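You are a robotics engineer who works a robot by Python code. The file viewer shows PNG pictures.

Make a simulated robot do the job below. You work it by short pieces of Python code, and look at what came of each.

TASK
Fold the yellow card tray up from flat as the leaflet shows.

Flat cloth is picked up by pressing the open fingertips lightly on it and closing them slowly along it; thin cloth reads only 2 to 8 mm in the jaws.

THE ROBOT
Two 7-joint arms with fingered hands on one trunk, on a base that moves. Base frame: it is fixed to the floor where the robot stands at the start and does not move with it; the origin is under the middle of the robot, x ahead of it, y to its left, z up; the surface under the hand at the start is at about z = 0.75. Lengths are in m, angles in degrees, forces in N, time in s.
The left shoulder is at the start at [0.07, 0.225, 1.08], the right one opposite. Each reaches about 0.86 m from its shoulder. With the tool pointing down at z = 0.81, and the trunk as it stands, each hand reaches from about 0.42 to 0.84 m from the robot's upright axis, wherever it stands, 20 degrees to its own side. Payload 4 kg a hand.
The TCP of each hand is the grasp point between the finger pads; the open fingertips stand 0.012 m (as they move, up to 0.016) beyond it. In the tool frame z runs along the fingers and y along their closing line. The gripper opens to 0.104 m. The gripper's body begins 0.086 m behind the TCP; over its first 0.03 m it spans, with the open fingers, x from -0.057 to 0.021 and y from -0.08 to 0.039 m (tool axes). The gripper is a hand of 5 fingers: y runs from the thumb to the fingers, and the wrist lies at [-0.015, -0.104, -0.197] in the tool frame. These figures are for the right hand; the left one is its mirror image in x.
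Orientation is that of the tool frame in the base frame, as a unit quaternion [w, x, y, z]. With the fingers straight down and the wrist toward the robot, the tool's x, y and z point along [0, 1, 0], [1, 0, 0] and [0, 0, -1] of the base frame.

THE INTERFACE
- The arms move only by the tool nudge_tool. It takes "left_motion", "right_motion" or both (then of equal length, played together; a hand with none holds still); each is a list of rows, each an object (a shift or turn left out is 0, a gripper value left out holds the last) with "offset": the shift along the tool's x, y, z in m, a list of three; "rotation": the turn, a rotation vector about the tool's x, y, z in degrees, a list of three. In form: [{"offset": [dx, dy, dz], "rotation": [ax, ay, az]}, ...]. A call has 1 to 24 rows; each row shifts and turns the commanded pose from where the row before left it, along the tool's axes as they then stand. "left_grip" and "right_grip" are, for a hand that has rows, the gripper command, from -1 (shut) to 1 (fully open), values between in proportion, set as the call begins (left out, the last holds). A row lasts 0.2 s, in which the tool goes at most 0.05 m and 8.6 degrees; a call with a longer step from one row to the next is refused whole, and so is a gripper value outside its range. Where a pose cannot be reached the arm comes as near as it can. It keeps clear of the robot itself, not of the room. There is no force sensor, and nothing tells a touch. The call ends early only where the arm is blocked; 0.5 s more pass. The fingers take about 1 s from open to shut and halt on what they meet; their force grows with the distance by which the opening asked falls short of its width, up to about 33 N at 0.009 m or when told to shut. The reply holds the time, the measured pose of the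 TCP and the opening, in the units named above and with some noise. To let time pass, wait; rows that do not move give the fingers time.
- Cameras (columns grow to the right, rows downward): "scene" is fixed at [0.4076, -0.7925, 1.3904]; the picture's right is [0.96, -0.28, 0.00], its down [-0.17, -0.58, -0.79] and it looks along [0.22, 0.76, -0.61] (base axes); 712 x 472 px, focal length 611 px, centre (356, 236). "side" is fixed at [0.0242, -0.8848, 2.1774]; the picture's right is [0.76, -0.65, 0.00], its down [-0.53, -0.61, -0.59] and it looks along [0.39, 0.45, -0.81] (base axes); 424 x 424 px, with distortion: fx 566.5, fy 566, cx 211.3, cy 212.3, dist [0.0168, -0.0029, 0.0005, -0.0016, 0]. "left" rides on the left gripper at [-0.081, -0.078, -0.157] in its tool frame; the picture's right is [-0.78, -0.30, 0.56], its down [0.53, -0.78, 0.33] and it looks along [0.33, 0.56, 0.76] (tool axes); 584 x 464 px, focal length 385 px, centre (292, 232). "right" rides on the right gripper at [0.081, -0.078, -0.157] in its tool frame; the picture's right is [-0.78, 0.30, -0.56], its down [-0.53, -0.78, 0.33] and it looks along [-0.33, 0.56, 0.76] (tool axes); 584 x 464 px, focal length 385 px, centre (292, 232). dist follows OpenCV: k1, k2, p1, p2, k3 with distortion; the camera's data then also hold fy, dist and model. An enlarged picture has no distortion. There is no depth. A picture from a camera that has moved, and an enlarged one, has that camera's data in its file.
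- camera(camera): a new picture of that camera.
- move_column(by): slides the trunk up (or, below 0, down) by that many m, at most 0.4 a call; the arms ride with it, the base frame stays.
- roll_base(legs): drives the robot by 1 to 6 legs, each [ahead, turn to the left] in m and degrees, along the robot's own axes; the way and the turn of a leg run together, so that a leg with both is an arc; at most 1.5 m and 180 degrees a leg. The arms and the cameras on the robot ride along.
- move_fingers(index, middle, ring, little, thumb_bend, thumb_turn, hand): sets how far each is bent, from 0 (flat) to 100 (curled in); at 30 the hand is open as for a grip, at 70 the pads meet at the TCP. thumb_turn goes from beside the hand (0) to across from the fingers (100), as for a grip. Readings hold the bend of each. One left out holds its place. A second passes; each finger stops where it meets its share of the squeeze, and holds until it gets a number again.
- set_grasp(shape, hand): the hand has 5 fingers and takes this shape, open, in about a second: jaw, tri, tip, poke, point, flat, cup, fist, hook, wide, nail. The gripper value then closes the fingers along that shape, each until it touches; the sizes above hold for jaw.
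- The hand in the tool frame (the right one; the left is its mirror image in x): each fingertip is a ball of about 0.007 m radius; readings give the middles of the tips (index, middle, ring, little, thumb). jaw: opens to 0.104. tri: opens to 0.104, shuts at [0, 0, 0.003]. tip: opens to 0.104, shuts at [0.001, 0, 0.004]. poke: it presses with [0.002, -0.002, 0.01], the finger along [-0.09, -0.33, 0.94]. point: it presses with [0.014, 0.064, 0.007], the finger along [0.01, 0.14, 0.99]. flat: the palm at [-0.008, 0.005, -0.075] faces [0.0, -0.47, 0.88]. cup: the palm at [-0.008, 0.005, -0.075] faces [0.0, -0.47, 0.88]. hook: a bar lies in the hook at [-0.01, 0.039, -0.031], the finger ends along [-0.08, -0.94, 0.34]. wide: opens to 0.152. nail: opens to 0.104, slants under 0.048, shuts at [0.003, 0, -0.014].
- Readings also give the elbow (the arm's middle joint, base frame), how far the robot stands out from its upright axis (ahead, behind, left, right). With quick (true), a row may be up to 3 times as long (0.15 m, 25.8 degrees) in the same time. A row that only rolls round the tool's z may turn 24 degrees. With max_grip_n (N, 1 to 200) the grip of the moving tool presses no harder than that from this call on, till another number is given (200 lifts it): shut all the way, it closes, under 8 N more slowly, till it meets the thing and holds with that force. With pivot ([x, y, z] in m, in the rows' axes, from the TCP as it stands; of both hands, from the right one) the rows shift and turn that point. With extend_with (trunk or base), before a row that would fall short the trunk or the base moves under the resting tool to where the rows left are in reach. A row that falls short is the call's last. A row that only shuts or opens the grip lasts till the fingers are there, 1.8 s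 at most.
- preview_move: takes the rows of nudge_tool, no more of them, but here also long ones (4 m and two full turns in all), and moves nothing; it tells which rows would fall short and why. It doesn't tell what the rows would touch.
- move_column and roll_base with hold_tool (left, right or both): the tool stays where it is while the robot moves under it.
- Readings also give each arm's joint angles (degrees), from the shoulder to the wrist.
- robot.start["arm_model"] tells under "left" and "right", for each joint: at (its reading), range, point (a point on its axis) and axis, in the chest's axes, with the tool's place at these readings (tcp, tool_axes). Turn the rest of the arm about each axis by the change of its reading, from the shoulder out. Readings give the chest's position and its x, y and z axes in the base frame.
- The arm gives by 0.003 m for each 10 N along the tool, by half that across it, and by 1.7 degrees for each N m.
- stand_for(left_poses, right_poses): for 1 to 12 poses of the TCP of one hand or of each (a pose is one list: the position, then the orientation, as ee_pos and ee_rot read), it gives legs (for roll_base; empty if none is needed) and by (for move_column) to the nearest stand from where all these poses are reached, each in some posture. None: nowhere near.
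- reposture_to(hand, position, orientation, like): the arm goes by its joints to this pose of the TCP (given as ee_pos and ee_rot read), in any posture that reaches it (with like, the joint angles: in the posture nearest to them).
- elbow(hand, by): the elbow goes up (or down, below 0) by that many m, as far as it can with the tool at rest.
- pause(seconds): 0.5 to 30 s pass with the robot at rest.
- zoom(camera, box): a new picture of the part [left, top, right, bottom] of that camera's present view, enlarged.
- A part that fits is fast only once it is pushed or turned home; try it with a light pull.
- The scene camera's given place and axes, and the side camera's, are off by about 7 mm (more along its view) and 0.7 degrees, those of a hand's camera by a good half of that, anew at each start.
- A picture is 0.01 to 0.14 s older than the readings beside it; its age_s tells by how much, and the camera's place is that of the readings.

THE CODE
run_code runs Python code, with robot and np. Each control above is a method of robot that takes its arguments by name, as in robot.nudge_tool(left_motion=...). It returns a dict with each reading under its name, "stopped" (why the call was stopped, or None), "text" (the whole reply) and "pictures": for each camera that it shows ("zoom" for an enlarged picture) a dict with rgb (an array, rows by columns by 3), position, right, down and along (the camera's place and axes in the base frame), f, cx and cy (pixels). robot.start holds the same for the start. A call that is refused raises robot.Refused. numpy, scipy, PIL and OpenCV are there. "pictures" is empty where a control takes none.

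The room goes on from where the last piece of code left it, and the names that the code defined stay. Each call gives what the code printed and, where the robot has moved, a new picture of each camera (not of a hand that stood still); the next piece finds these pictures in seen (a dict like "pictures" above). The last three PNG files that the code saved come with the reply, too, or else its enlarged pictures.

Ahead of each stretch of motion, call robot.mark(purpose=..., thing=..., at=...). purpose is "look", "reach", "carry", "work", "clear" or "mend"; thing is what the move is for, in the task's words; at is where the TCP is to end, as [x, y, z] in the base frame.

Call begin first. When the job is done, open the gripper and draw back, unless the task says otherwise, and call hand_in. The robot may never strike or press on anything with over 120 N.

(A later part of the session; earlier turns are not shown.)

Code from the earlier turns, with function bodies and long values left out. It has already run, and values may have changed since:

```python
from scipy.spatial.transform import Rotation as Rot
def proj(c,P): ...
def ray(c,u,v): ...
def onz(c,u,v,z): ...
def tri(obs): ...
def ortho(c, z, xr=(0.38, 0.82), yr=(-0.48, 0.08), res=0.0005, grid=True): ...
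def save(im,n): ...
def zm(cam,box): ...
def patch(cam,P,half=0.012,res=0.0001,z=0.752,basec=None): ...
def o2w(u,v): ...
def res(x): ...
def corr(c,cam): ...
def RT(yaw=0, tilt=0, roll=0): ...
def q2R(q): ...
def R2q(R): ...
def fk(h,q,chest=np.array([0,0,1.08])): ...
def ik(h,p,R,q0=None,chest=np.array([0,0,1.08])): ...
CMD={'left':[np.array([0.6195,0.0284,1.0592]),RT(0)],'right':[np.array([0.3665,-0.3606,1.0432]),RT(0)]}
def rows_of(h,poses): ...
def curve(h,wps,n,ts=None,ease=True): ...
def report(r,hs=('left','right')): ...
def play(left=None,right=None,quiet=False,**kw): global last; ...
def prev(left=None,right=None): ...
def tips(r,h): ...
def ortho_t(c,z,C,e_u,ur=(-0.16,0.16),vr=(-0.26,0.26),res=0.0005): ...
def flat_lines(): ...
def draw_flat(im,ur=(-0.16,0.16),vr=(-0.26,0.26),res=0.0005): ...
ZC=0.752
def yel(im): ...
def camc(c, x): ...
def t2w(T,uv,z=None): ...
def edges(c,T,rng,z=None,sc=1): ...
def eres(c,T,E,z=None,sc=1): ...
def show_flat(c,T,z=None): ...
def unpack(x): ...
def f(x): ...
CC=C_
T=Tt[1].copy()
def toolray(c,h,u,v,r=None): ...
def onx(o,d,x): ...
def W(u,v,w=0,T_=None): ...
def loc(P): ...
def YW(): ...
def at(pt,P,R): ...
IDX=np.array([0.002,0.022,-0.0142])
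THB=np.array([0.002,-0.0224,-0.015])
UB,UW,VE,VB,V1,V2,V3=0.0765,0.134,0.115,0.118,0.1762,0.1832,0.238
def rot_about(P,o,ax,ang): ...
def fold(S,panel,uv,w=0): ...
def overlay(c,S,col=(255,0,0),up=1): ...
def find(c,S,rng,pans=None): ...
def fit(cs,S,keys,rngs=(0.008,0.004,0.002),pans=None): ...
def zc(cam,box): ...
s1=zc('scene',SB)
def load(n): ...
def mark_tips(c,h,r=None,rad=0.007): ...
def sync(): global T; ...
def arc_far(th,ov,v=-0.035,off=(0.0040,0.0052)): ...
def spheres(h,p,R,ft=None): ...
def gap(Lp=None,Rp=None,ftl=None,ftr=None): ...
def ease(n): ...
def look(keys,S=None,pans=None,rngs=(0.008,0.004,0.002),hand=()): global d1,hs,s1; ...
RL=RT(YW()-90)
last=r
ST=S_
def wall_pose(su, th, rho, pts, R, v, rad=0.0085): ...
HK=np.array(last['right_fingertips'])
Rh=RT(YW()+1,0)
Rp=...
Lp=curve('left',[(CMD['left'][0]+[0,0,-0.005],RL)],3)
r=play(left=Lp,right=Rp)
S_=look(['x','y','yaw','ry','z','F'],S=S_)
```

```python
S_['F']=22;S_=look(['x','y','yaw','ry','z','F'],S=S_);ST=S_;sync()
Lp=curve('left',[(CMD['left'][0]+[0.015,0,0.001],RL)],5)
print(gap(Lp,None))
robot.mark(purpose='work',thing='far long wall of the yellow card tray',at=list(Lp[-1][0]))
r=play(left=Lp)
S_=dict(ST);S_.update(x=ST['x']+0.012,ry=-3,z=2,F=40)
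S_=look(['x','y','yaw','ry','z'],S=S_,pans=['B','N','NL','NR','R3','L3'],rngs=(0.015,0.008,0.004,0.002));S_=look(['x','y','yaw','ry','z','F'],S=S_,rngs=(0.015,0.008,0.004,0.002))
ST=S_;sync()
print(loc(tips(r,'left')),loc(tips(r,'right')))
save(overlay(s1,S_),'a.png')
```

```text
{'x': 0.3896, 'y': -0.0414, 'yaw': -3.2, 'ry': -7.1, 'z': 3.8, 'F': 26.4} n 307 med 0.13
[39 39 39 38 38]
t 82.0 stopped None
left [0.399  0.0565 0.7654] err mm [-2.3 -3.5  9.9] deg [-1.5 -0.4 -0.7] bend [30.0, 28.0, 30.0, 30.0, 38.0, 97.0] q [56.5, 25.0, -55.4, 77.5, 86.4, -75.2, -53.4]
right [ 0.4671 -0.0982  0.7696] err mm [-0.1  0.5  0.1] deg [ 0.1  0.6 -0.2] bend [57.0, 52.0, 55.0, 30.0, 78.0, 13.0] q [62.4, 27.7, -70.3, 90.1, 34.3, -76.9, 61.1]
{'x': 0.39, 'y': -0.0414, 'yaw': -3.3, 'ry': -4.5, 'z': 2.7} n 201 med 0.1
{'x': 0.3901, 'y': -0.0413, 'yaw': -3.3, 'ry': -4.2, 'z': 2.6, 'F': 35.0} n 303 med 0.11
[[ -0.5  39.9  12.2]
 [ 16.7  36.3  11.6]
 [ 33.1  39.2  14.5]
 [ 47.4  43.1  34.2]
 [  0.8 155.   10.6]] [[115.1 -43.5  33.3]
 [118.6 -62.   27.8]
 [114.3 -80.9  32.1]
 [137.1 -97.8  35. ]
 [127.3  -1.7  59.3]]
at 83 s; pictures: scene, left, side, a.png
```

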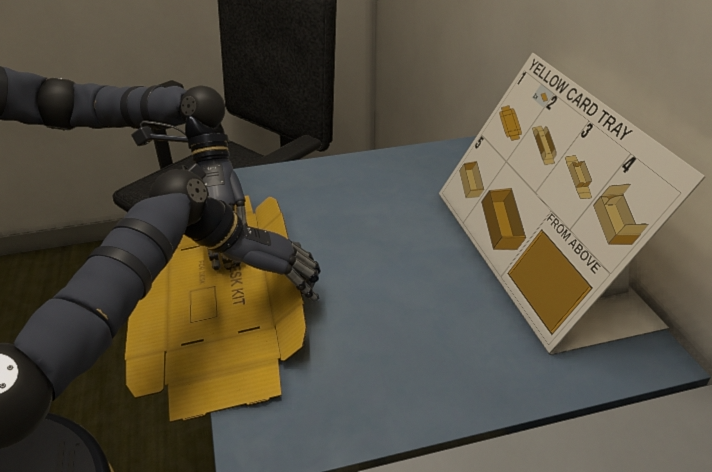

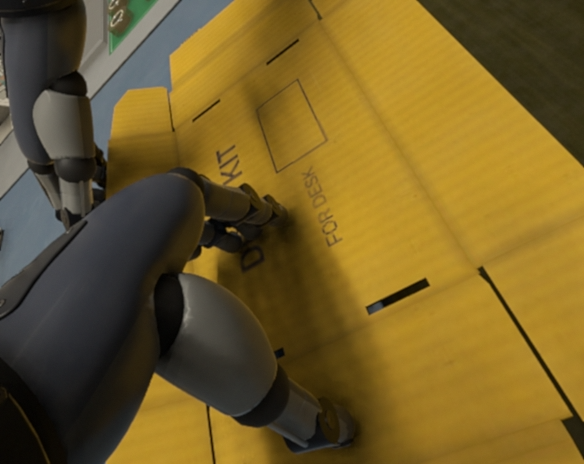

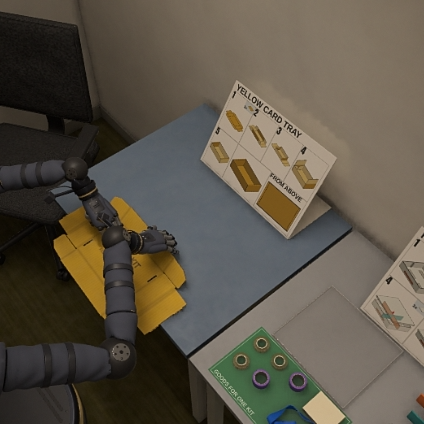

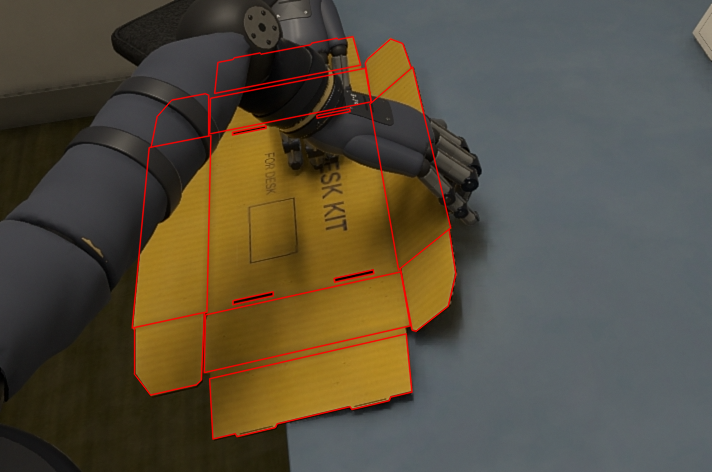

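```python
HK=np.array(last['right_fingertips']);Rh=RT(YW()+1,0)
Rp=[wall_pose(1,th,rho,HK[:3],Rh,-0.058) for th,rho in[(54,.049),(59,.048),(66,.047),(74,.047),(82,.047),(88,.047),(91,.047)]]
print(loc([p for p,R in Rp]),loc(CMD['right'][0]))
print(gap(None,Rp))
robot.mark(purpose='work',thing='far long wall of the yellow card tray',at=list(Rp[-1][0]))
r=play(right=Rp)
S_=dict(ST);S_.update(ry=-1,z=0.5,F=84)
S_=look(['x','y','yaw','ry','z'],S=S_,pans=['B','N','NL','NR','R3','L3']);ST=S_;sync()
print(loc(tips(r,'left')),loc(tips(r,'right')))
save(overlay(s1,S_),'a.png');save(overlay(hs['left'],S_),'b.png')
```

```text
[[ 78.2 -48.1  18.3]
 [ 74.7 -48.1  20.6]
 [ 69.7 -48.1  23.5]
 [ 64.  -48.1  27.2]
 [ 57.8 -48.1  30. ]
 [ 52.9 -48.1  31.5]
 [ 50.4 -48.1  32.1]] [[ 80.2 -53.   17.5]]
[33 32 31 31 30 30 29]
t 84.6 stopped None
left [0.4019 0.057  0.7631] err mm [ 0.6 -3.   7.6] deg [-1.5 -0.4 -0.8] bend [30.0, 32.0, 30.0, 30.0, 38.0, 98.0] q [56.5, 24.8, -55.5, 76.9, 86.3, -75.1, -53.7]
right [ 0.4392 -0.0909  0.7854] err mm [1.5 1.2 1.3] deg [ 0.1  0.2 -0. ] bend [57.0, 52.0, 56.0, 30.0, 78.0, 13.0] q [61.8, 29.2, -69.8, 98.0, 33.2, -82.4, 65.0]
{'x': 0.3844, 'y': -0.0349, 'yaw': -6.3, 'ry': -0.8, 'z': -1.4} n 160 med 0.12
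[[  6.5  34.9   9.9]
 [ 22.3  37.    8.8]
 [ 40.1  35.9  12.2]
 [ 54.1  40.5  31.9]
 [  3.  148.9   8.2]] [[ 95.1 -39.2  49.3]
 [ 99.4 -57.5  43.8]
 [ 95.5 -76.5  48.3]
 [119.4 -92.5  51.1]
 [105.3   3.1  75.4]]
at 85 s; pictures: scene, right, side, a.png, b.png
```

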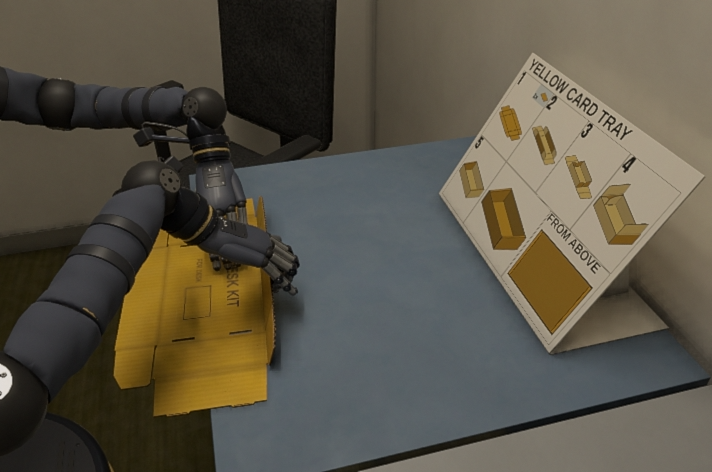

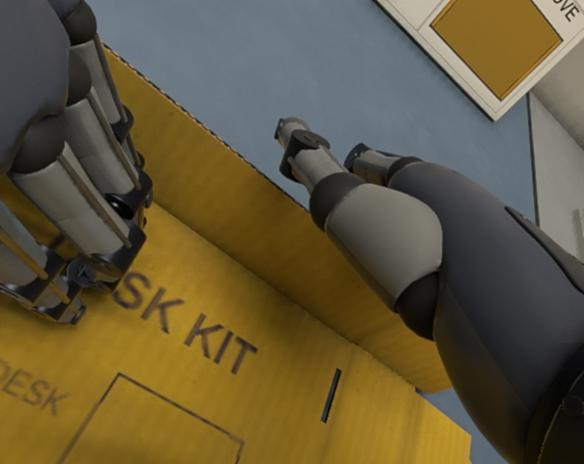

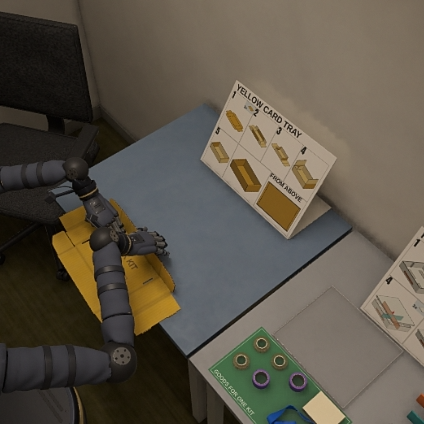

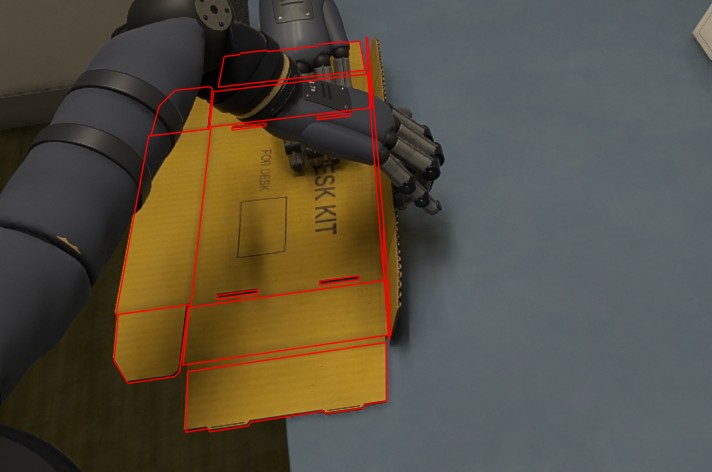

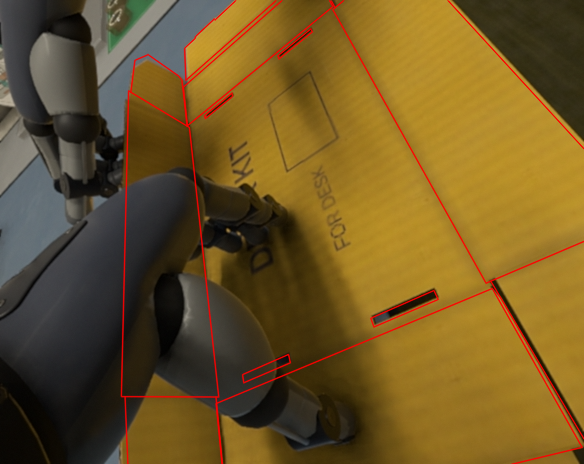

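```python
ST.update(ry=0,z=0,F=78);ST=look(['x','y','yaw','F']);sync()
Rp=curve('right',[(W(0.082,-0.052,0.034),Rh),(W(0.092,-0.056,0.05),Rh),(W(0.07,-0.065,0.085),RT(YW()+4,5))],9,ts=[0.33,0.58,1])
print(gap(None,Rp))
robot.mark(purpose='reach',thing='near long wall of the yellow card tray',at=list(W(-0.11,-0.05,-0.02)))
r=play(right=Rp)
r=robot.set_grasp(shape='nail',hand='right');last=r
S_=dict(ST);best=[]
S_['F']=55;ST=look(['x','y','yaw','F'],S=S_,rngs=(0.02,0.01,0.004,0.002));sync()
save(overlay(s1,ST),'a.png')
```

```text
{'x': 0.3838, 'y': -0.0355, 'yaw': -6.4, 'F': 75.1} n 312 med 0.15
[30 33 35 39 47 53 60 65 70]
t 89.7 stopped None
left [0.4027 0.0577 0.7625] err mm [ 1.4 -2.3  7. ] deg [-1.1 -0.4  0.1] bend [30.0, 30.0, 30.0, 30.0, 38.0, 97.0] q [56.6, 24.8, -55.7, 76.9, 85.8, -74.8, -53.0]
right [ 0.4482 -0.1073  0.8389] err mm [2.1 0.6 1.9] deg [-0.2  0.1  0.2] bend [59.0, 52.0, 57.0, 30.0, 78.0, 13.0] q [65.8, 32.1, -68.1, 102.4, 33.3, -84.4, 64.6]
{'x': 0.3836, 'y': -0.0355, 'yaw': -6.5, 'F': 38.6} n 349 med 0.14
at 91 s; pictures: scene, right, side, a.png
```

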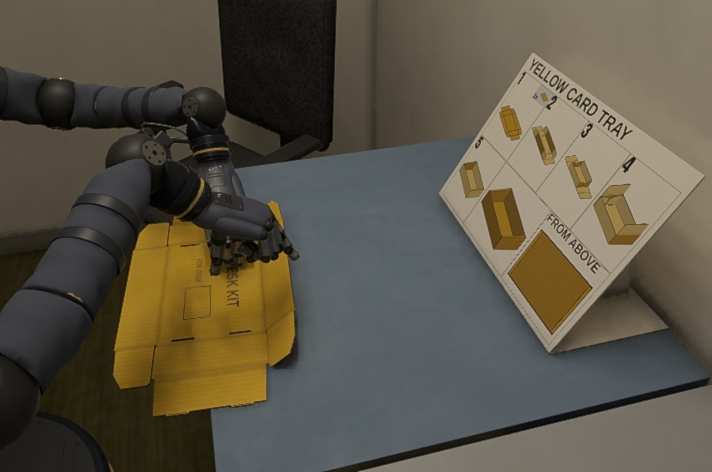

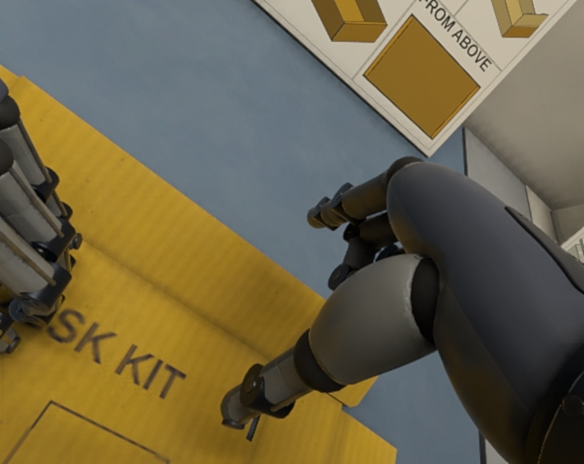

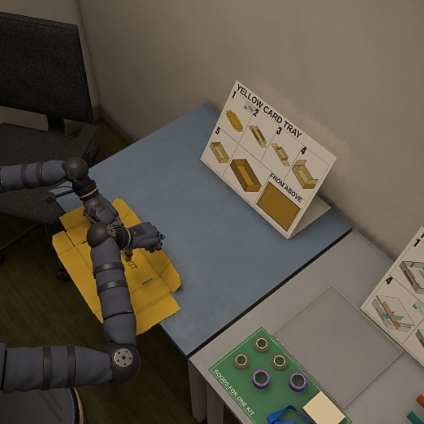

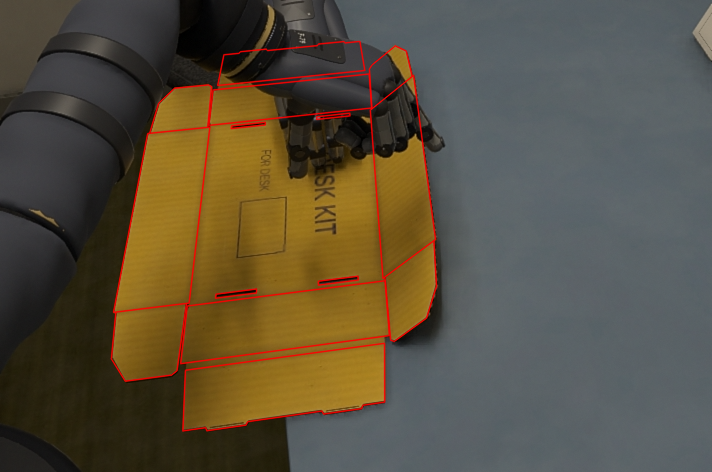

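```python
Rn=RT(YW()+10,38)
NAIL=np.array([[0.0019,0.022,-0.0142],[-0.0083,-0.0037,-0.0462],[-0.0251,-0.0067,-0.0553],[-0.0369,-0.0079,-0.0622],[0.0023,-0.0224,-0.015]])
Rp=curve('right',[at(THB,W(-0.08,-0.06,0.06),RT(YW()+8,22)),at(THB,W(-0.158,-0.052,0.02),RT(YW()+10,34)),at(THB,W(-0.155,-0.05,-0.013),Rn),at(THB,W(-0.124,-0.05,-0.0135),Rn)],17,ts=[0.3,0.6,0.78,1])
prev(right=Rp);print(gap(None,Rp,ftr=NAIL));print(loc([p+R@THB for p,R in Rp]).T);print(loc([p+R@IDX for p,R in Rp]).T)
```

```text
every row is in reach
right fingertips at the last pose, as now bent (base frame): [[0.33, -0.068, 0.774], [0.252, -0.08, 0.776], [0.245, -0.098, 0.78], [0.24, -0.109, 0.785], [0.237, -0.073, 0.703]]
[ 90  86  87  92  93  97 108 122 134 138 137 136 134 129 123 117 112]
[[  31.1   11.7  -10.7  -35.   -59.9  -83.7 -109.3 -134.4 -152.7 -158.  -157.3 -155.6 -152.5 -146.  -138.  -130.4 -124. ]
 [ -64.3  -63.8  -63.1  -62.2  -61.2  -59.7  -57.6  -55.2  -53.1  -51.8  -50.8  -50.1  -49.9  -49.7  -49.7  -49.8  -50. ]
 [  94.3   89.4   83.3   76.    67.7   58.6   49.4   39.8   29.3   17.5    0.7  -11.8  -13.2  -13.4  -13.4  -13.5  -13.5]]
[[  75.1   55.5   32.7    7.8  -17.9  -42.7  -69.3  -95.5 -115.  -121.4 -121.4 -120.5 -117.6 -111.1 -103.1  -95.4  -89.1]
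 [ -60.8  -60.   -58.8  -57.5  -55.8  -53.9  -51.6  -49.   -46.7  -45.3  -44.4  -43.9  -43.7  -43.6  -43.6  -43.7  -43.8]
 [  98.7   95.6   91.6   86.8   81.2   74.8   67.7   60.2   51.8   41.9   26.2   14.6   13.5   13.4   13.3   13.2   13.2]]
at 93 s; pictures: scene, right, side
```

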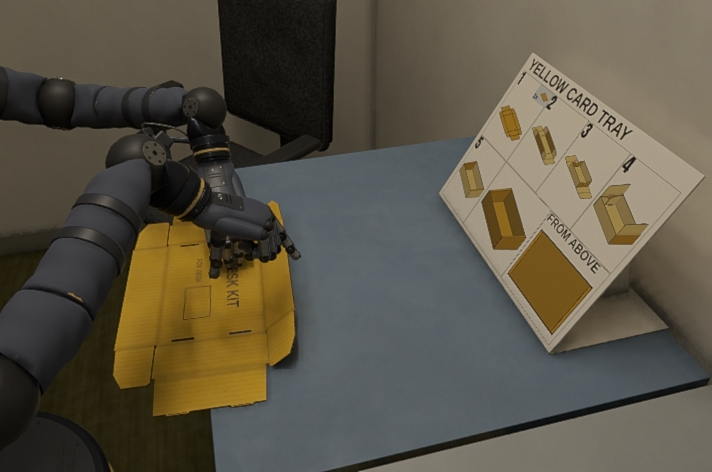

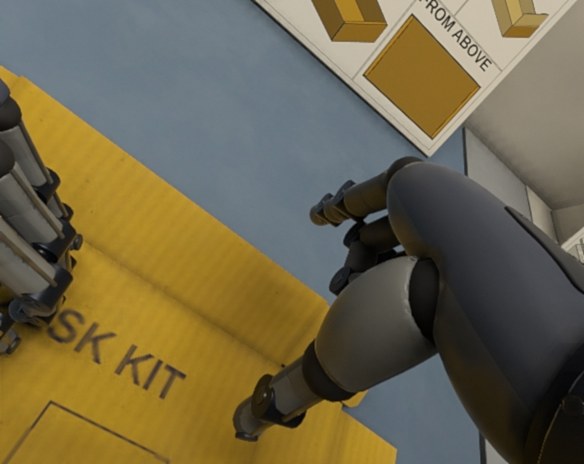

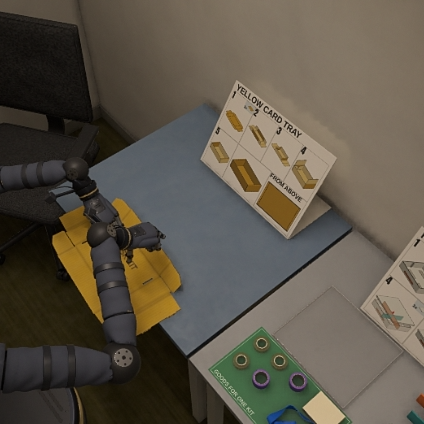

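```python
robot.mark(purpose='reach',thing='near long wall of the yellow card tray',at=list(Rp[-1][0]))
r=play(right=Rp,right_grip=-0.45);print(loc(tips(r,'right'))[[0,4]],r['right_elbow'])
if not r['stopped'] and np.linalg.norm(np.array(r['right_ee_pos'])-CMD['right'][0])<0.004:
    Rp=[wall_pose(-1,th,0.047,THB,Rn,-0.05,0.0088) for th in(1,6,14,24,36,48,60,71,80,86)]
    robot.mark(purpose='work',thing='near long wall of the yellow card tray',at=list(Rp[-1][0]))
    r=play(right=Rp)
    S_=dict(ST);S_.update(N=75)
    S_=look(['x','y','yaw'],S=S_,pans=['B','F','FL','FR','R3','L3'],rngs=(0.015,0.008,0.004,0.002));S_=look(['x','y','yaw','ry','z','N','F'],S=S_,rngs=(0.015,0.008,0.004,0.002));ST=S_;sync()
    print(loc(tips(r,'left')),loc(tips(r,'right'))[[0,4]],r['right_fingertips'][4])
    save(overlay(s1,S_),'a.png');save(overlay(hs['left'],S_),'b.png')
```

```text
t 96.4 stopped None
left [0.4029 0.0573 0.7626] err mm [ 1.6 -2.7  7.1] deg [-1.3 -0.4 -0. ] bend [30.0, 30.0, 30.0, 30.0, 38.0, 97.0] q [56.5, 24.8, -55.7, 76.8, 85.8, -74.8, -53.2]
right [ 0.2823 -0.0694  0.7417] err mm [0.5 2.1 1.2] deg [-0.1  0.2 -0.2] bend [71.0, 93.0, 95.0, 96.0, 50.0, 100.0] q [41.5, 36.7, -97.4, 126.2, -37.9, -90.1, 94.3]
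[[ -89.5  -41.5   13.4]
 [-124.9  -47.8  -12.3]] [0.094, -0.4047, 0.8727]
t 98.9 stopped None
left [0.4043 0.0588 0.763 ] err mm [ 3.  -1.2  7.5] deg [-1.2 -0.8  0.4] bend [30.0, 29.0, 30.0, 30.0, 38.0, 97.0] q [56.6, 24.9, -55.7, 77.0, 85.5, -74.5, -52.6]
right [ 0.3164 -0.0725  0.7988] err mm [-0.6  3.  -0.2] deg [-0.1 -0.1  0. ] bend [71.0, 93.0, 95.0, 96.0, 50.0, 100.0] q [47.7, 38.1, -90.7, 130.7, -27.6, -89.3, 88.4]
{'x': 0.4067, 'y': -0.0386, 'yaw': 2.2} n 301 med 0.09
{'x': 0.4069, 'y': -0.0381, 'yaw': 2.2, 'ry': 0.3, 'z': -0.3, 'N': 58.1, 'F': 39.0} n 418 med 0.11
[[ -7.4  38.1   9.3]
 [  9.2  36.5   8.4]
 [ 26.5  35.9  11.9]
 [ 40.8  38.7  31.7]
 [  2.5 152.9   8. ]] [[ -83.9  -28.4   70.6]
 [-119.5  -30.8   45.1]] [0.0008, -0.0229, -0.0158]
at 100 s; pictures: scene, right, side, a.png, b.png
```

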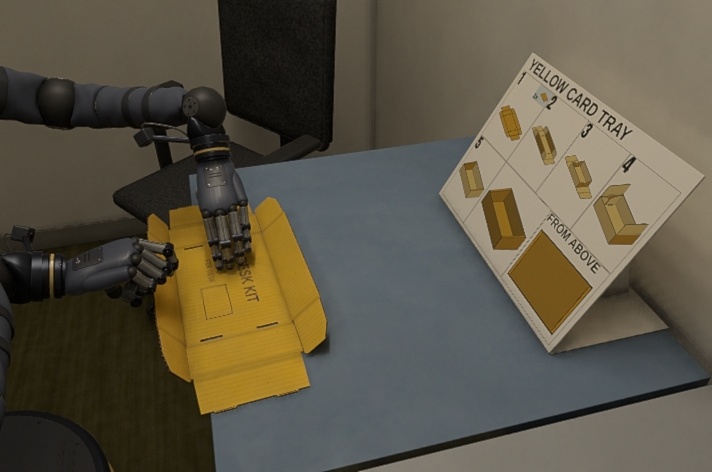

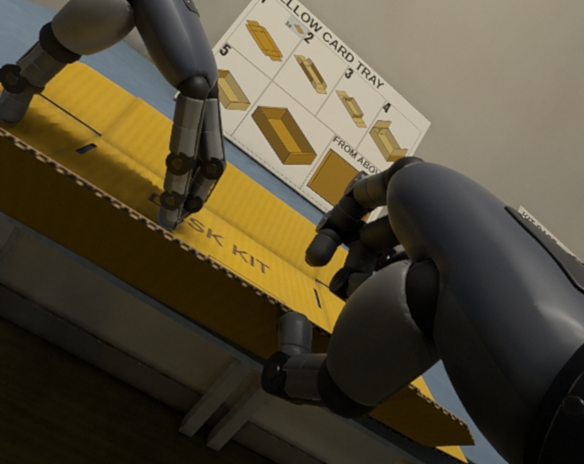

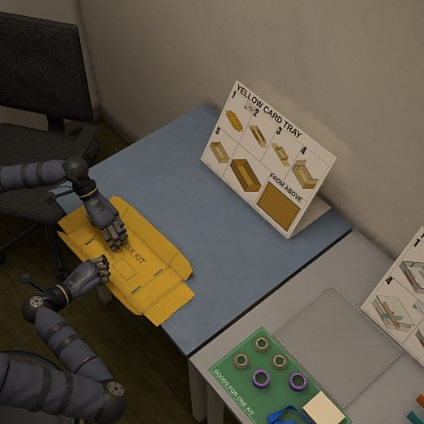

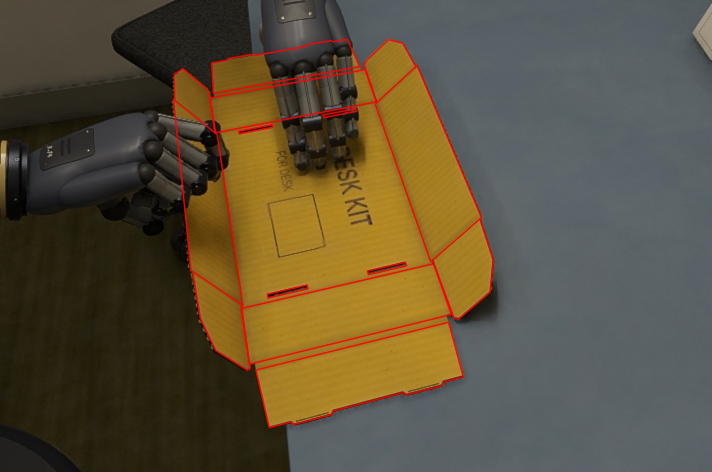

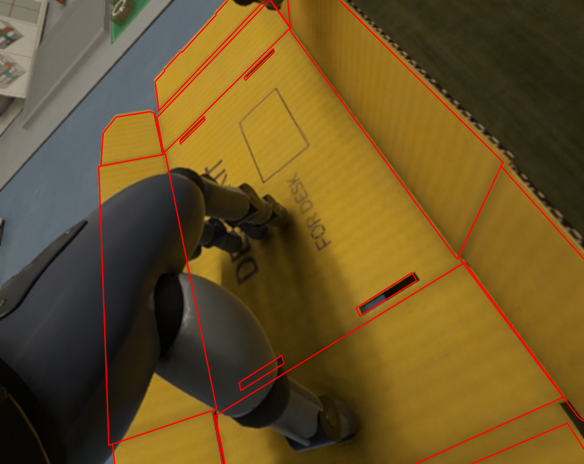

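```python
ST.update(ry=0,z=0);sync()
Rn=RT(YW()+8,40)
wp=lambda th,rho,v:wall_pose(-1,th,rho,THB,Rn,v,0.0088)
Rp=curve('right',[wp(45,.052,-.031),wp(26,.048,-.022),wp(22,.047,0.0),wp(27,.047,0.019)],8,ts=[.25,.5,.75,1],ease=False)+[wp(th,.047,.022) for th in(38,51,64,76,86,93,96)]
Lp=curve('left',[(CMD['left'][0]+[0.001,0,-0.0025],CMD['left'][1])],8)
print(gap(Lp,Rp),gap(Lp[-1:],[wp(th,.047,.022) for th in(105,115,128,135)]));prev(right=Rp)
print(loc([p+R@THB for p,R in Rp]).T)
```

```text
[91 90 88 85 80 74 70 66 62 57 51 45 39 35 33] [28 22 15 12]
every row is in reach
right fingertips at the last pose, as now bent (base frame): [[0.36, -0.012, 0.826], [0.323, -0.03, 0.836], [0.318, -0.047, 0.84], [0.314, -0.059, 0.844], [0.327, -0.018, 0.799]]
[[-118.6 -119.5 -121.7 -123.5 -123.6 -123.4 -123.  -122.4 -119.  -112.9 -105.   -96.4  -88.6  -82.8  -80.3]
 [ -32.3  -31.   -27.3  -22.   -12.     0.     9.9   19.    22.    22.    22.    22.    22.    22.    22. ]
 [  37.5   29.3   19.4   11.9    9.3    8.2    9.2   12.2   20.8   29.7   37.1   42.2   45.    46.1   46.4]]
at 102 s; pictures: scene, side
```

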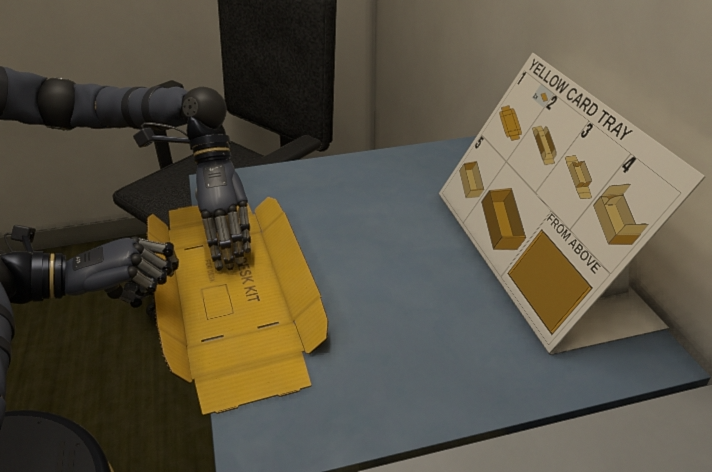

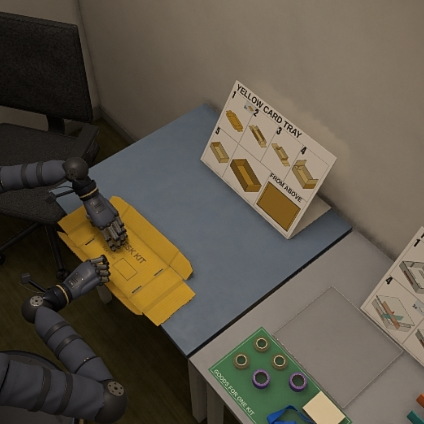

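```python
wp=lambda th,rho,v,tl=40:wall_pose(-1,th,rho,THB,RT(YW()+8,tl),v,0.0088)
Rp=Rp[:8]+[wp(th,.046,.024,tl) for th,tl in[(38,41),(51,42),(64,44),(76,46),(86,48),(93,49),(96,50)]]
robot.mark(purpose='work',thing='near long wall of the yellow card tray',at=list(Rp[-1][0]))
r=play(left=Lp,right=Rp)
S_=dict(ST);S_.update(N=88)
S_=look(['x','y','yaw'],S=S_,pans=['B','F','FL','FR','R3','L3'],rngs=(0.015,0.008,0.004,0.002));S_=look(['x','y','yaw','ry','z','N','F'],S=S_,rngs=(0.015,0.008,0.004,0.002));ST=S_;sync()
print(loc(tips(r,'left')),loc(tips(r,'right'))[[0,4]],r['right_fingertips'][4])
save(overlay(s1,S_),'a.png');save(overlay(hs['left'],S_),'b.png')
```

```text
t 105.0 stopped None
left [0.4056 0.0577 0.7633] err mm [ 3.3 -2.3 10.3] deg [-1.3 -0.8  0.4] bend [30.0, 30.0, 30.0, 30.0, 38.0, 98.0] q [56.6, 24.6, -55.6, 76.2, 85.6, -74.3, -53.3]
right [ 0.3503 -0.0118  0.8044] err mm [-1.1  2.8 -0.5] deg [-0.2  0.3  0.1] bend [71.0, 93.0, 95.0, 96.0, 50.0, 100.0] q [48.3, 30.6, -93.7, 119.2, -40.7, -81.0, 92.8]
{'x': 0.415, 'y': -0.0378, 'yaw': 3.5} n 292 med 0.09
{'x': 0.4149, 'y': -0.0375, 'yaw': 3.5, 'ry': 0.1, 'z': -0.3, 'N': 87.1, 'F': 38.5} n 295 med 0.1
[[-13.3  36.9   9.7]
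 [  4.5  36.3   8.5]
 [ 20.4  34.   12.3]
 [ 34.9  36.4  32.1]
 [  2.1 151.8   8.7]] [[-60.4  32.3  77.2]
 [-89.6  28.1  47.6]] [0.0016, -0.0209, -0.0173]
at 106 s; pictures: scene, right, left, side, a.png, b.png
```

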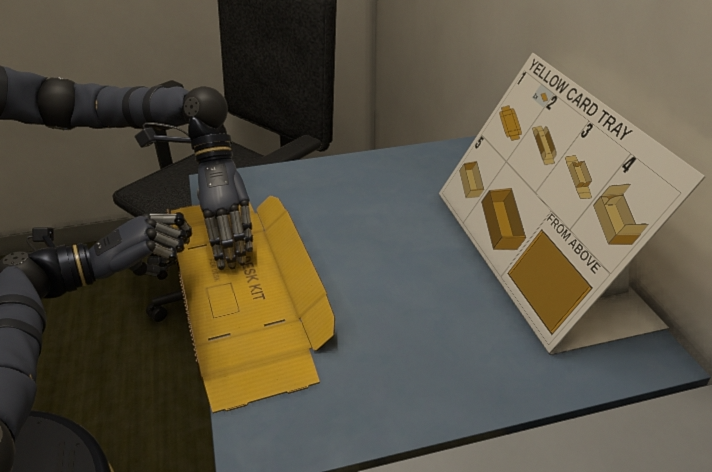

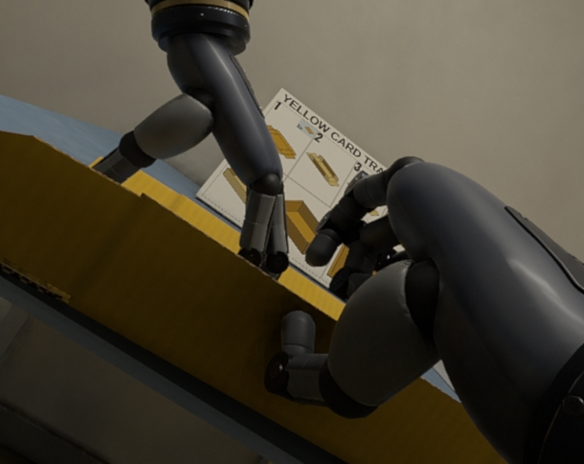

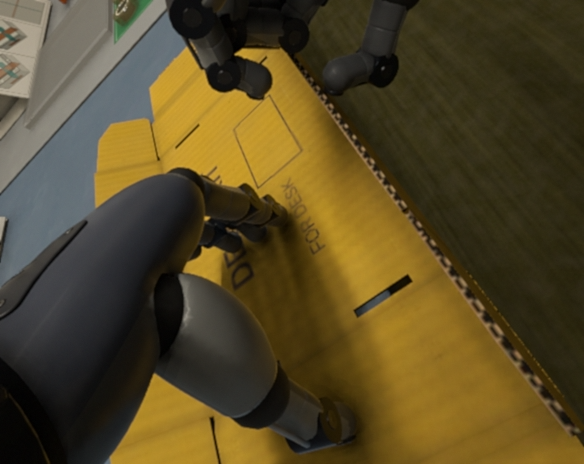

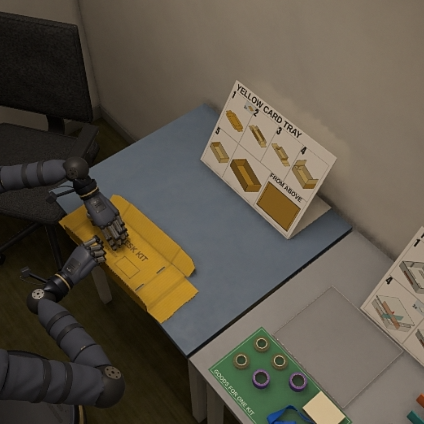

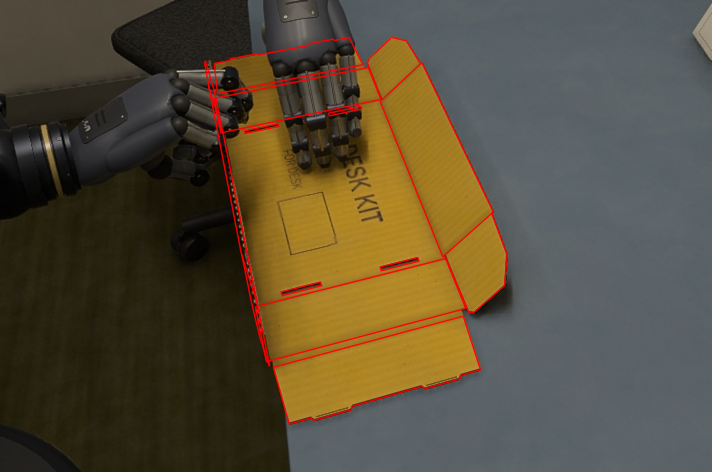

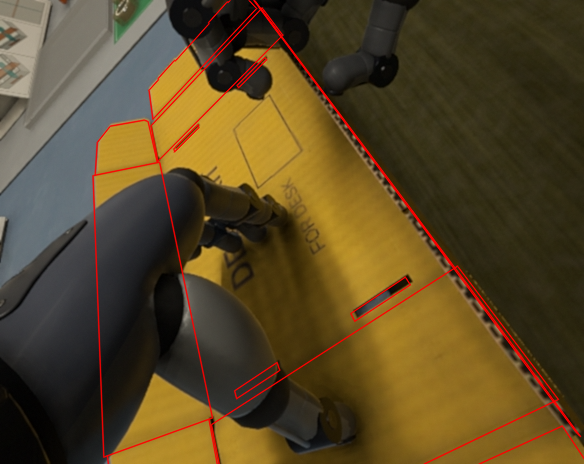

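```python
ST.update(ry=0,z=0);sync()
Rp=[wp(th,rho,.026,tl) for th,rho,tl in[(91,.047,50),(99,.047,51),(108,.0465,52),(116,.046,53),(120,.046,54)]]
Lp=curve('left',[(CMD['left'][0]+[0.0,0,-0.0015],CMD['left'][1])],2)
print(gap(Lp,Rp))
robot.mark(purpose='work',thing='near long wall of the yellow card tray',at=list(Rp[-1][0]))
r=play(left=Lp,right=Rp)
S_=dict(ST);S_.update(N=110)
S_=look(['x','y','yaw'],S=S_,pans=['B','F','FL','FR','R3','L3'],rngs=(0.015,0.008,0.004,0.002));ST=S_;sync()
def thumb_angle(su,P,rad=0.0088):
    q=loc(P)[0]/1000;a=su*q[0]-UB;b=q[2]+0.00125;return np.degrees(np.arctan2(b,a)+np.arcsin(rad/np.hypot(a,b))),np.hypot(a,b)
print(loc(tips(r,'left')),loc(tips(r,'right'))[[0,4]],r['right_fingertips'][4],thumb_angle(-1,tips(r,'right')[4]))
save(overlay(s1,S_),'a.png');save(overlay(hs['left'],S_),'b.png')
```

```text
[36 33 28 24 23]
t 107.0 stopped None
left [0.406  0.058  0.7631] err mm [ 3.7 -2.  11.6] deg [-1.4 -0.9  0.5] bend [30.0, 30.0, 30.0, 30.0, 38.0, 97.0] q [56.5, 24.5, -55.6, 76.1, 85.5, -74.2, -53.3]
right [ 0.3764 -0.01    0.8059] err mm [-1.1  2.2  1.6] deg [-0.1  0.1 -0. ] bend [71.0, 93.0, 95.0, 96.0, 50.0, 100.0] q [49.8, 30.6, -94.2, 114.0, -44.6, -76.4, 97.5]
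{'x': 0.4148, 'y': -0.0378, 'yaw': 3.5} n 282 med 0.09
[[-12.7  37.4   9.6]
 [  4.3  36.4   8.5]
 [ 21.1  34.6  12.3]
 [ 35.5  37.1  32.1]
 [  0.3 152.8   7.8]] [[-36.   32.5  78.9]
 [-63.1  28.2  45.7]] [0.0018, -0.0222, -0.0165] (np.float64(116.31279594334329), np.float64(0.048824814387768034))
at 107 s; pictures: scene, right, side, a.png, b.png
```

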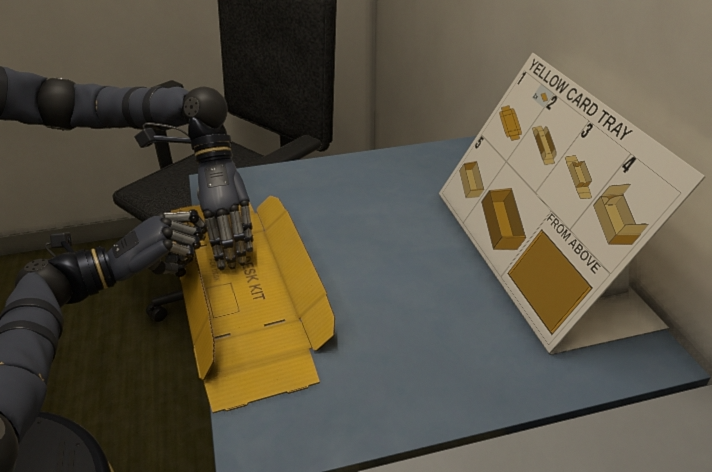

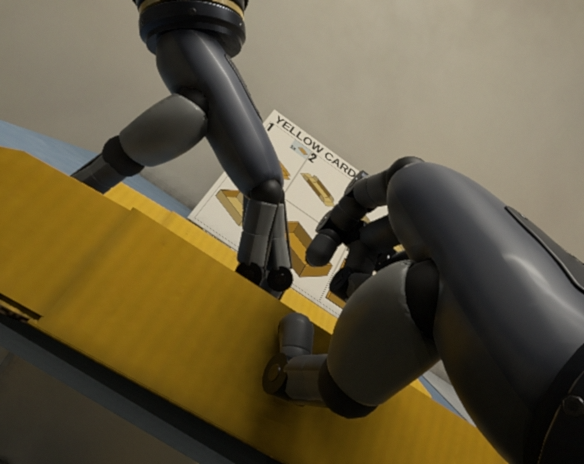

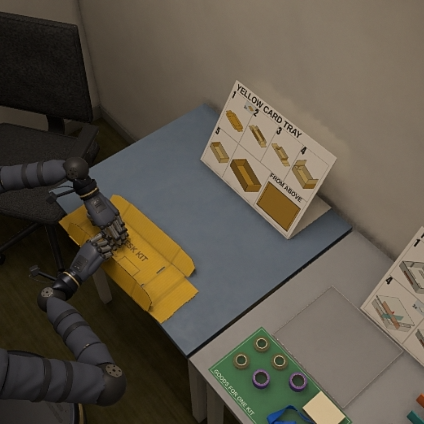

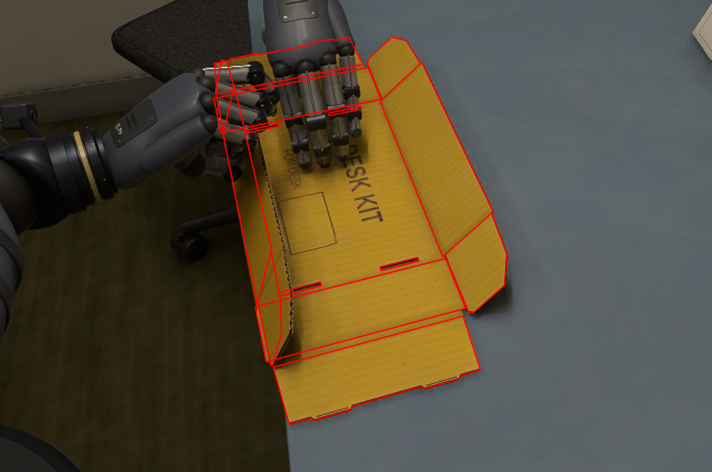

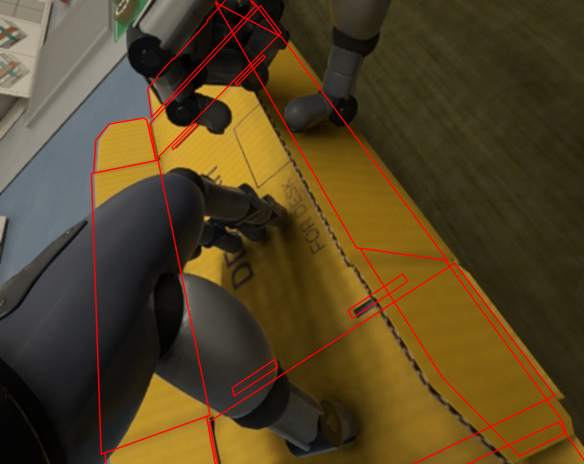

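```python
def fold(S,panel,uv,w=0):
    uv=np.atleast_2d(np.array(uv,float));P=np.c_[uv,np.full(len(uv),w)];m=HM
    if panel in('FL','FR','NL','NR'):
        sv=1 if panel[1]=='L' else -1
        P=rot_about(P,np.array([0,sv*VE,m]),[sv,0,0],S[panel]); panel=panel[0]
    if panel in('F','N'):
        su=1 if panel=='F' else -1
        P=rot_about(P,np.array([su*UB,0,m]),[0,-su,0],S[panel])
    elif panel!='B':
        sv=1 if panel[0]=='L' else -1
        for k in range(int(panel[1]),0,-1):
            P=rot_about(P,np.array([0,sv*[VB,V1,V2][k-1],m]),[sv,0,0],S[panel[0]+str(k)])
    return P@Rot.from_euler('xyz',[S['rx'],S['ry'],S['yaw']],degrees=True).as_matrix().T+[S['x'],S['y'],ZC+S['z']/1000]
HM=0.0
Rp=[wp(th,rho,.026,tl) for th,rho,tl in[(125,.046,55),(130,.046,56),(131,.046,56)]]
robot.mark(purpose='work',thing='near long wall of the yellow card tray',at=list(Rp[-1][0]))
r=play(right=Rp);print(thumb_angle(-1,tips(r,'right')[4]))
sA=zc('scene',[170,270,260,400]);lA=camc(seen['left'] if False else robot.camera(camera='left')['pictures']['left'],CC['left'])
Rp=curve('right',[wp(105,.046,.026,53),wp(80,.046,.022,50),wp(68,.05,.015,48)],7)
r=play(right=Rp)
sB=zc('scene',[150,270,240,400])
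S_=dict(ST);S_['N']=130;a=overlay(sA,S_);b=overlay(lA,S_);S_['N']=88
ST=look(['x','y','yaw','F'],S=S_,pans=['B','F','FL','FR','R3','L3'])
save(np.hstack([a,overlay(sB,ST)]),'a.png');save(np.hstack([b,overlay(hs['left'],ST)]),'b.png')
```

```text
t 107.9 stopped None
left [0.4056 0.058  0.7635] err mm [ 3.3 -2.  12. ] deg [-1.4 -0.9  0.5] bend [30.0, 30.0, 30.0, 30.0, 38.0, 97.0] q [56.5, 24.6, -55.5, 76.2, 85.6, -74.2, -53.4]
right [ 0.383  -0.0101  0.8031] err mm [-2.2  1.9  1.7] deg [ 0.  -0.   0.1] bend [71.0, 93.0, 95.0, 96.0, 50.0, 100.0] q [49.4, 30.2, -94.3, 111.4, -47.6, -75.4, 99.8]
(np.float64(128.08476373865824), np.float64(0.04835165457355105))
t 109.8 stopped None
left [0.4062 0.0581 0.7621] err mm [ 3.9 -1.9 10.6] deg [-1.3 -0.8  0.5] bend [30.0, 30.0, 30.0, 30.0, 38.0, 97.0] q [56.6, 24.6, -55.6, 76.2, 85.6, -74.3, -53.3]
right [ 0.3373 -0.0241  0.8002] err mm [ 0.6  1.8 -0.2] deg [-0.  -0.3 -0. ] bend [71.0, 93.0, 95.0, 96.0, 50.0, 100.0] q [47.9, 33.9, -94.3, 122.3, -40.2, -79.8, 92.8]
{'x': 0.4148, 'y': -0.0379, 'yaw': 3.5, 'F': 39.7} n 302 med 0.1
at 110 s; pictures: scene, right, side, a.png, b.png
```

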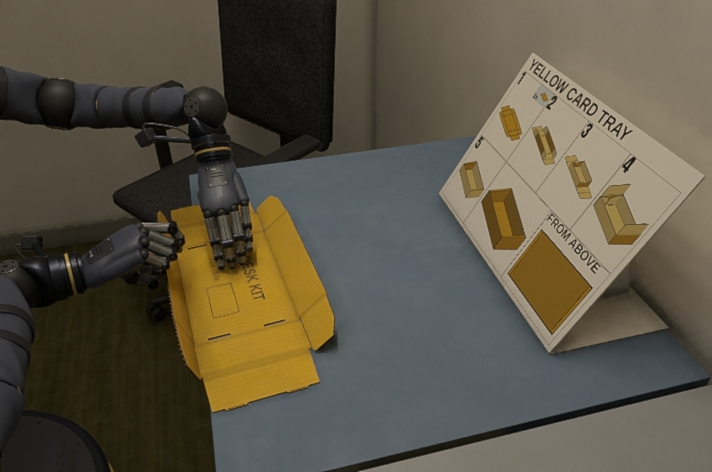

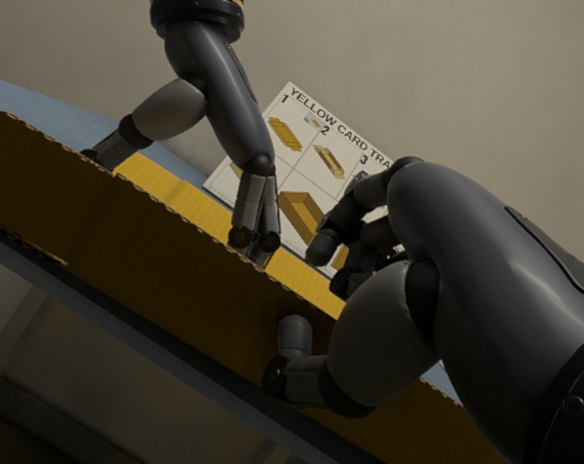

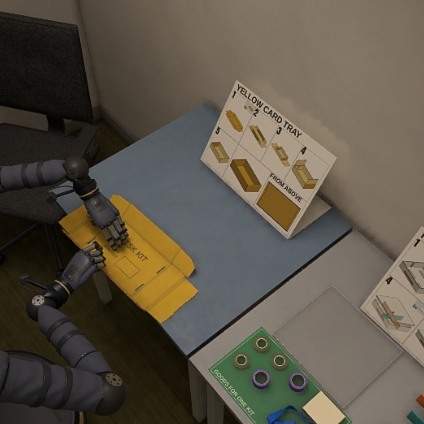

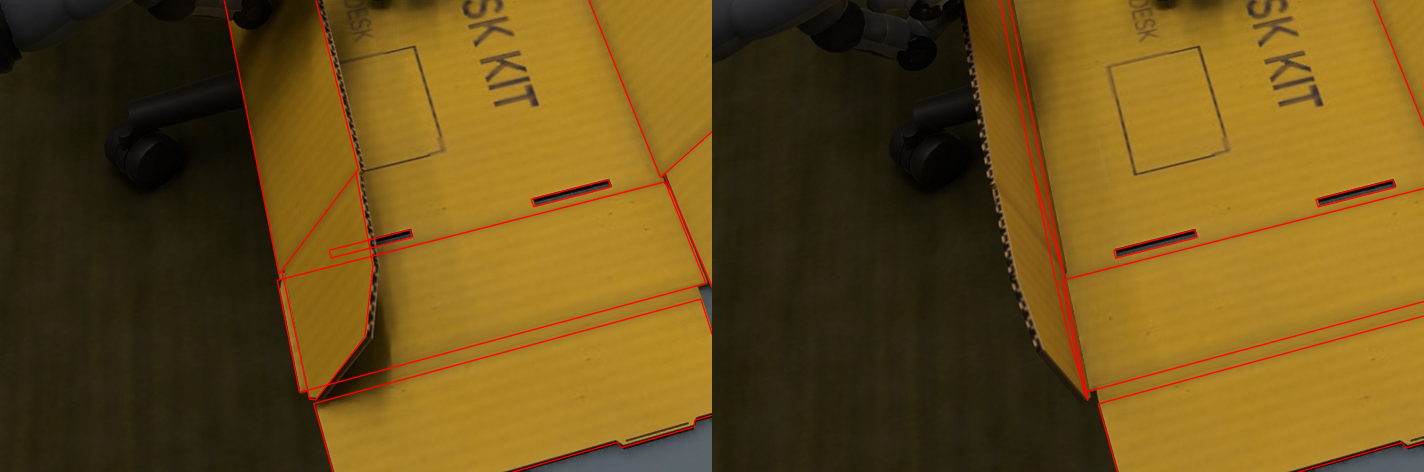

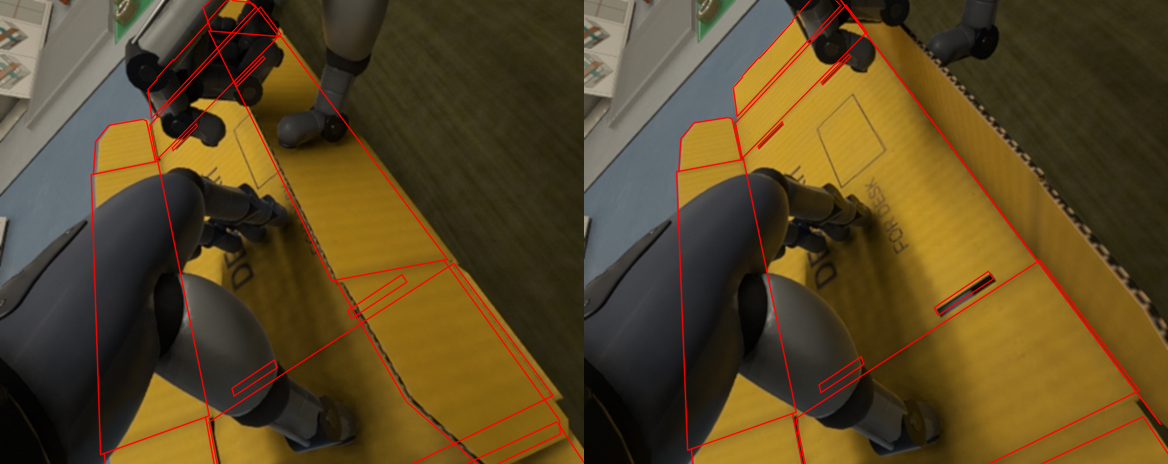

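```python
S_=dict(ST);S_['N']=70;ST=look(['N'],S=S_,pans=['N','NR','NL']);print(thumb_angle(-1,tips(last,'right')[4]))
Rp=[wp(th,rho,v,tl) for th,rho,v,tl in[(72,.048,.004,47),(84,.046,-.003,46),(100,.046,-.004,45),(117,.046,-.004,43),(132,.046,-.004,41),(144,.046,-.004,39),(152,.046,-.004,38),(156,.046,-.004,38),(156,.046,-.004,38)]]
print(gap(None,Rp));prev(right=Rp)
ch=np.array([-0.16,0,1.08])
for tl in(-80,-60,-40,-20,0,15):
    print(tl,*ik('right',W(0,-0.13,0.06),RT(YW()-90,tl),[50,30,-70,90,30,-80,140],ch),*ik('left',W(0,0.13,0.06),RT(YW()+90,tl),[50,30,-70,90,30,-80,140],ch))
print('corner',*ik('right',W(-0.066,-0.25,0.02),RT(YW()-90,-60),[50,30,-70,90,30,-80,140],ch))
```

```text
{'N': 75.1} n 61 med 0.19
(np.float64(67.2859862569029), np.float64(0.04994209146601692))
[55 53 47 40 35 33 32 30 30]
every row is in reach
right fingertips at the last pose, as now bent (base frame): [[0.412, -0.036, 0.804], [0.376, -0.055, 0.815], [0.371, -0.072, 0.819], [0.368, -0.084, 0.824], [0.378, -0.042, 0.778]]
-80 [ 52.  42. -48.  73. 101. -82. 105.] 0.0 [ 0.12 -0.43  0.93] [ 47.  39. -47.  87.  92. -74. 124.] 0.0 [0.11 0.42 0.91]
-60 [ 66.  43. -65.  80.  92. -83. 119.] 0.0 [ 0.14 -0.44  0.98] [ 63.  38. -64.  90.  84. -81. 139.] 0.0 [0.15 0.42 0.96]
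-40 [ 79.  39. -82.  84.  84. -88. 131.] 0.0 [ 0.17 -0.42  1.03] [ 79.  32. -83.  88.  82. -89. 149.] 0.0 [0.2  0.38 1.03]
-20 [ 90.  30. -99.  83.  80. -94. 140.] 0.0 [ 0.21 -0.37  1.08] [  92.   20. -101.   81.   86.  -95.  155.] 0.0 [0.23 0.32 1.09]
0 [  97.   17. -114.   78.   81. -101.  146.] 0.0 [ 0.23 -0.3   1.11] [  97.    4. -116.   70.   91. -103.  155.] 0.0 [0.24 0.23 1.11]
15 [  98.    6. -123.   72.   81. -107.  148.] 0.0 [ 0.24 -0.24  1.11] [  96.   -7. -124.   59.   91. -111.  152.] 0.0 [0.24 0.17 1.1 ]
corner [ 54.  60. -59.  85.  95. -81. 105.] 0.0 [ 0.06 -0.5   0.98]
at 112 s; pictures: scene, side, 331_zoom.png, 332_zoom.png
```

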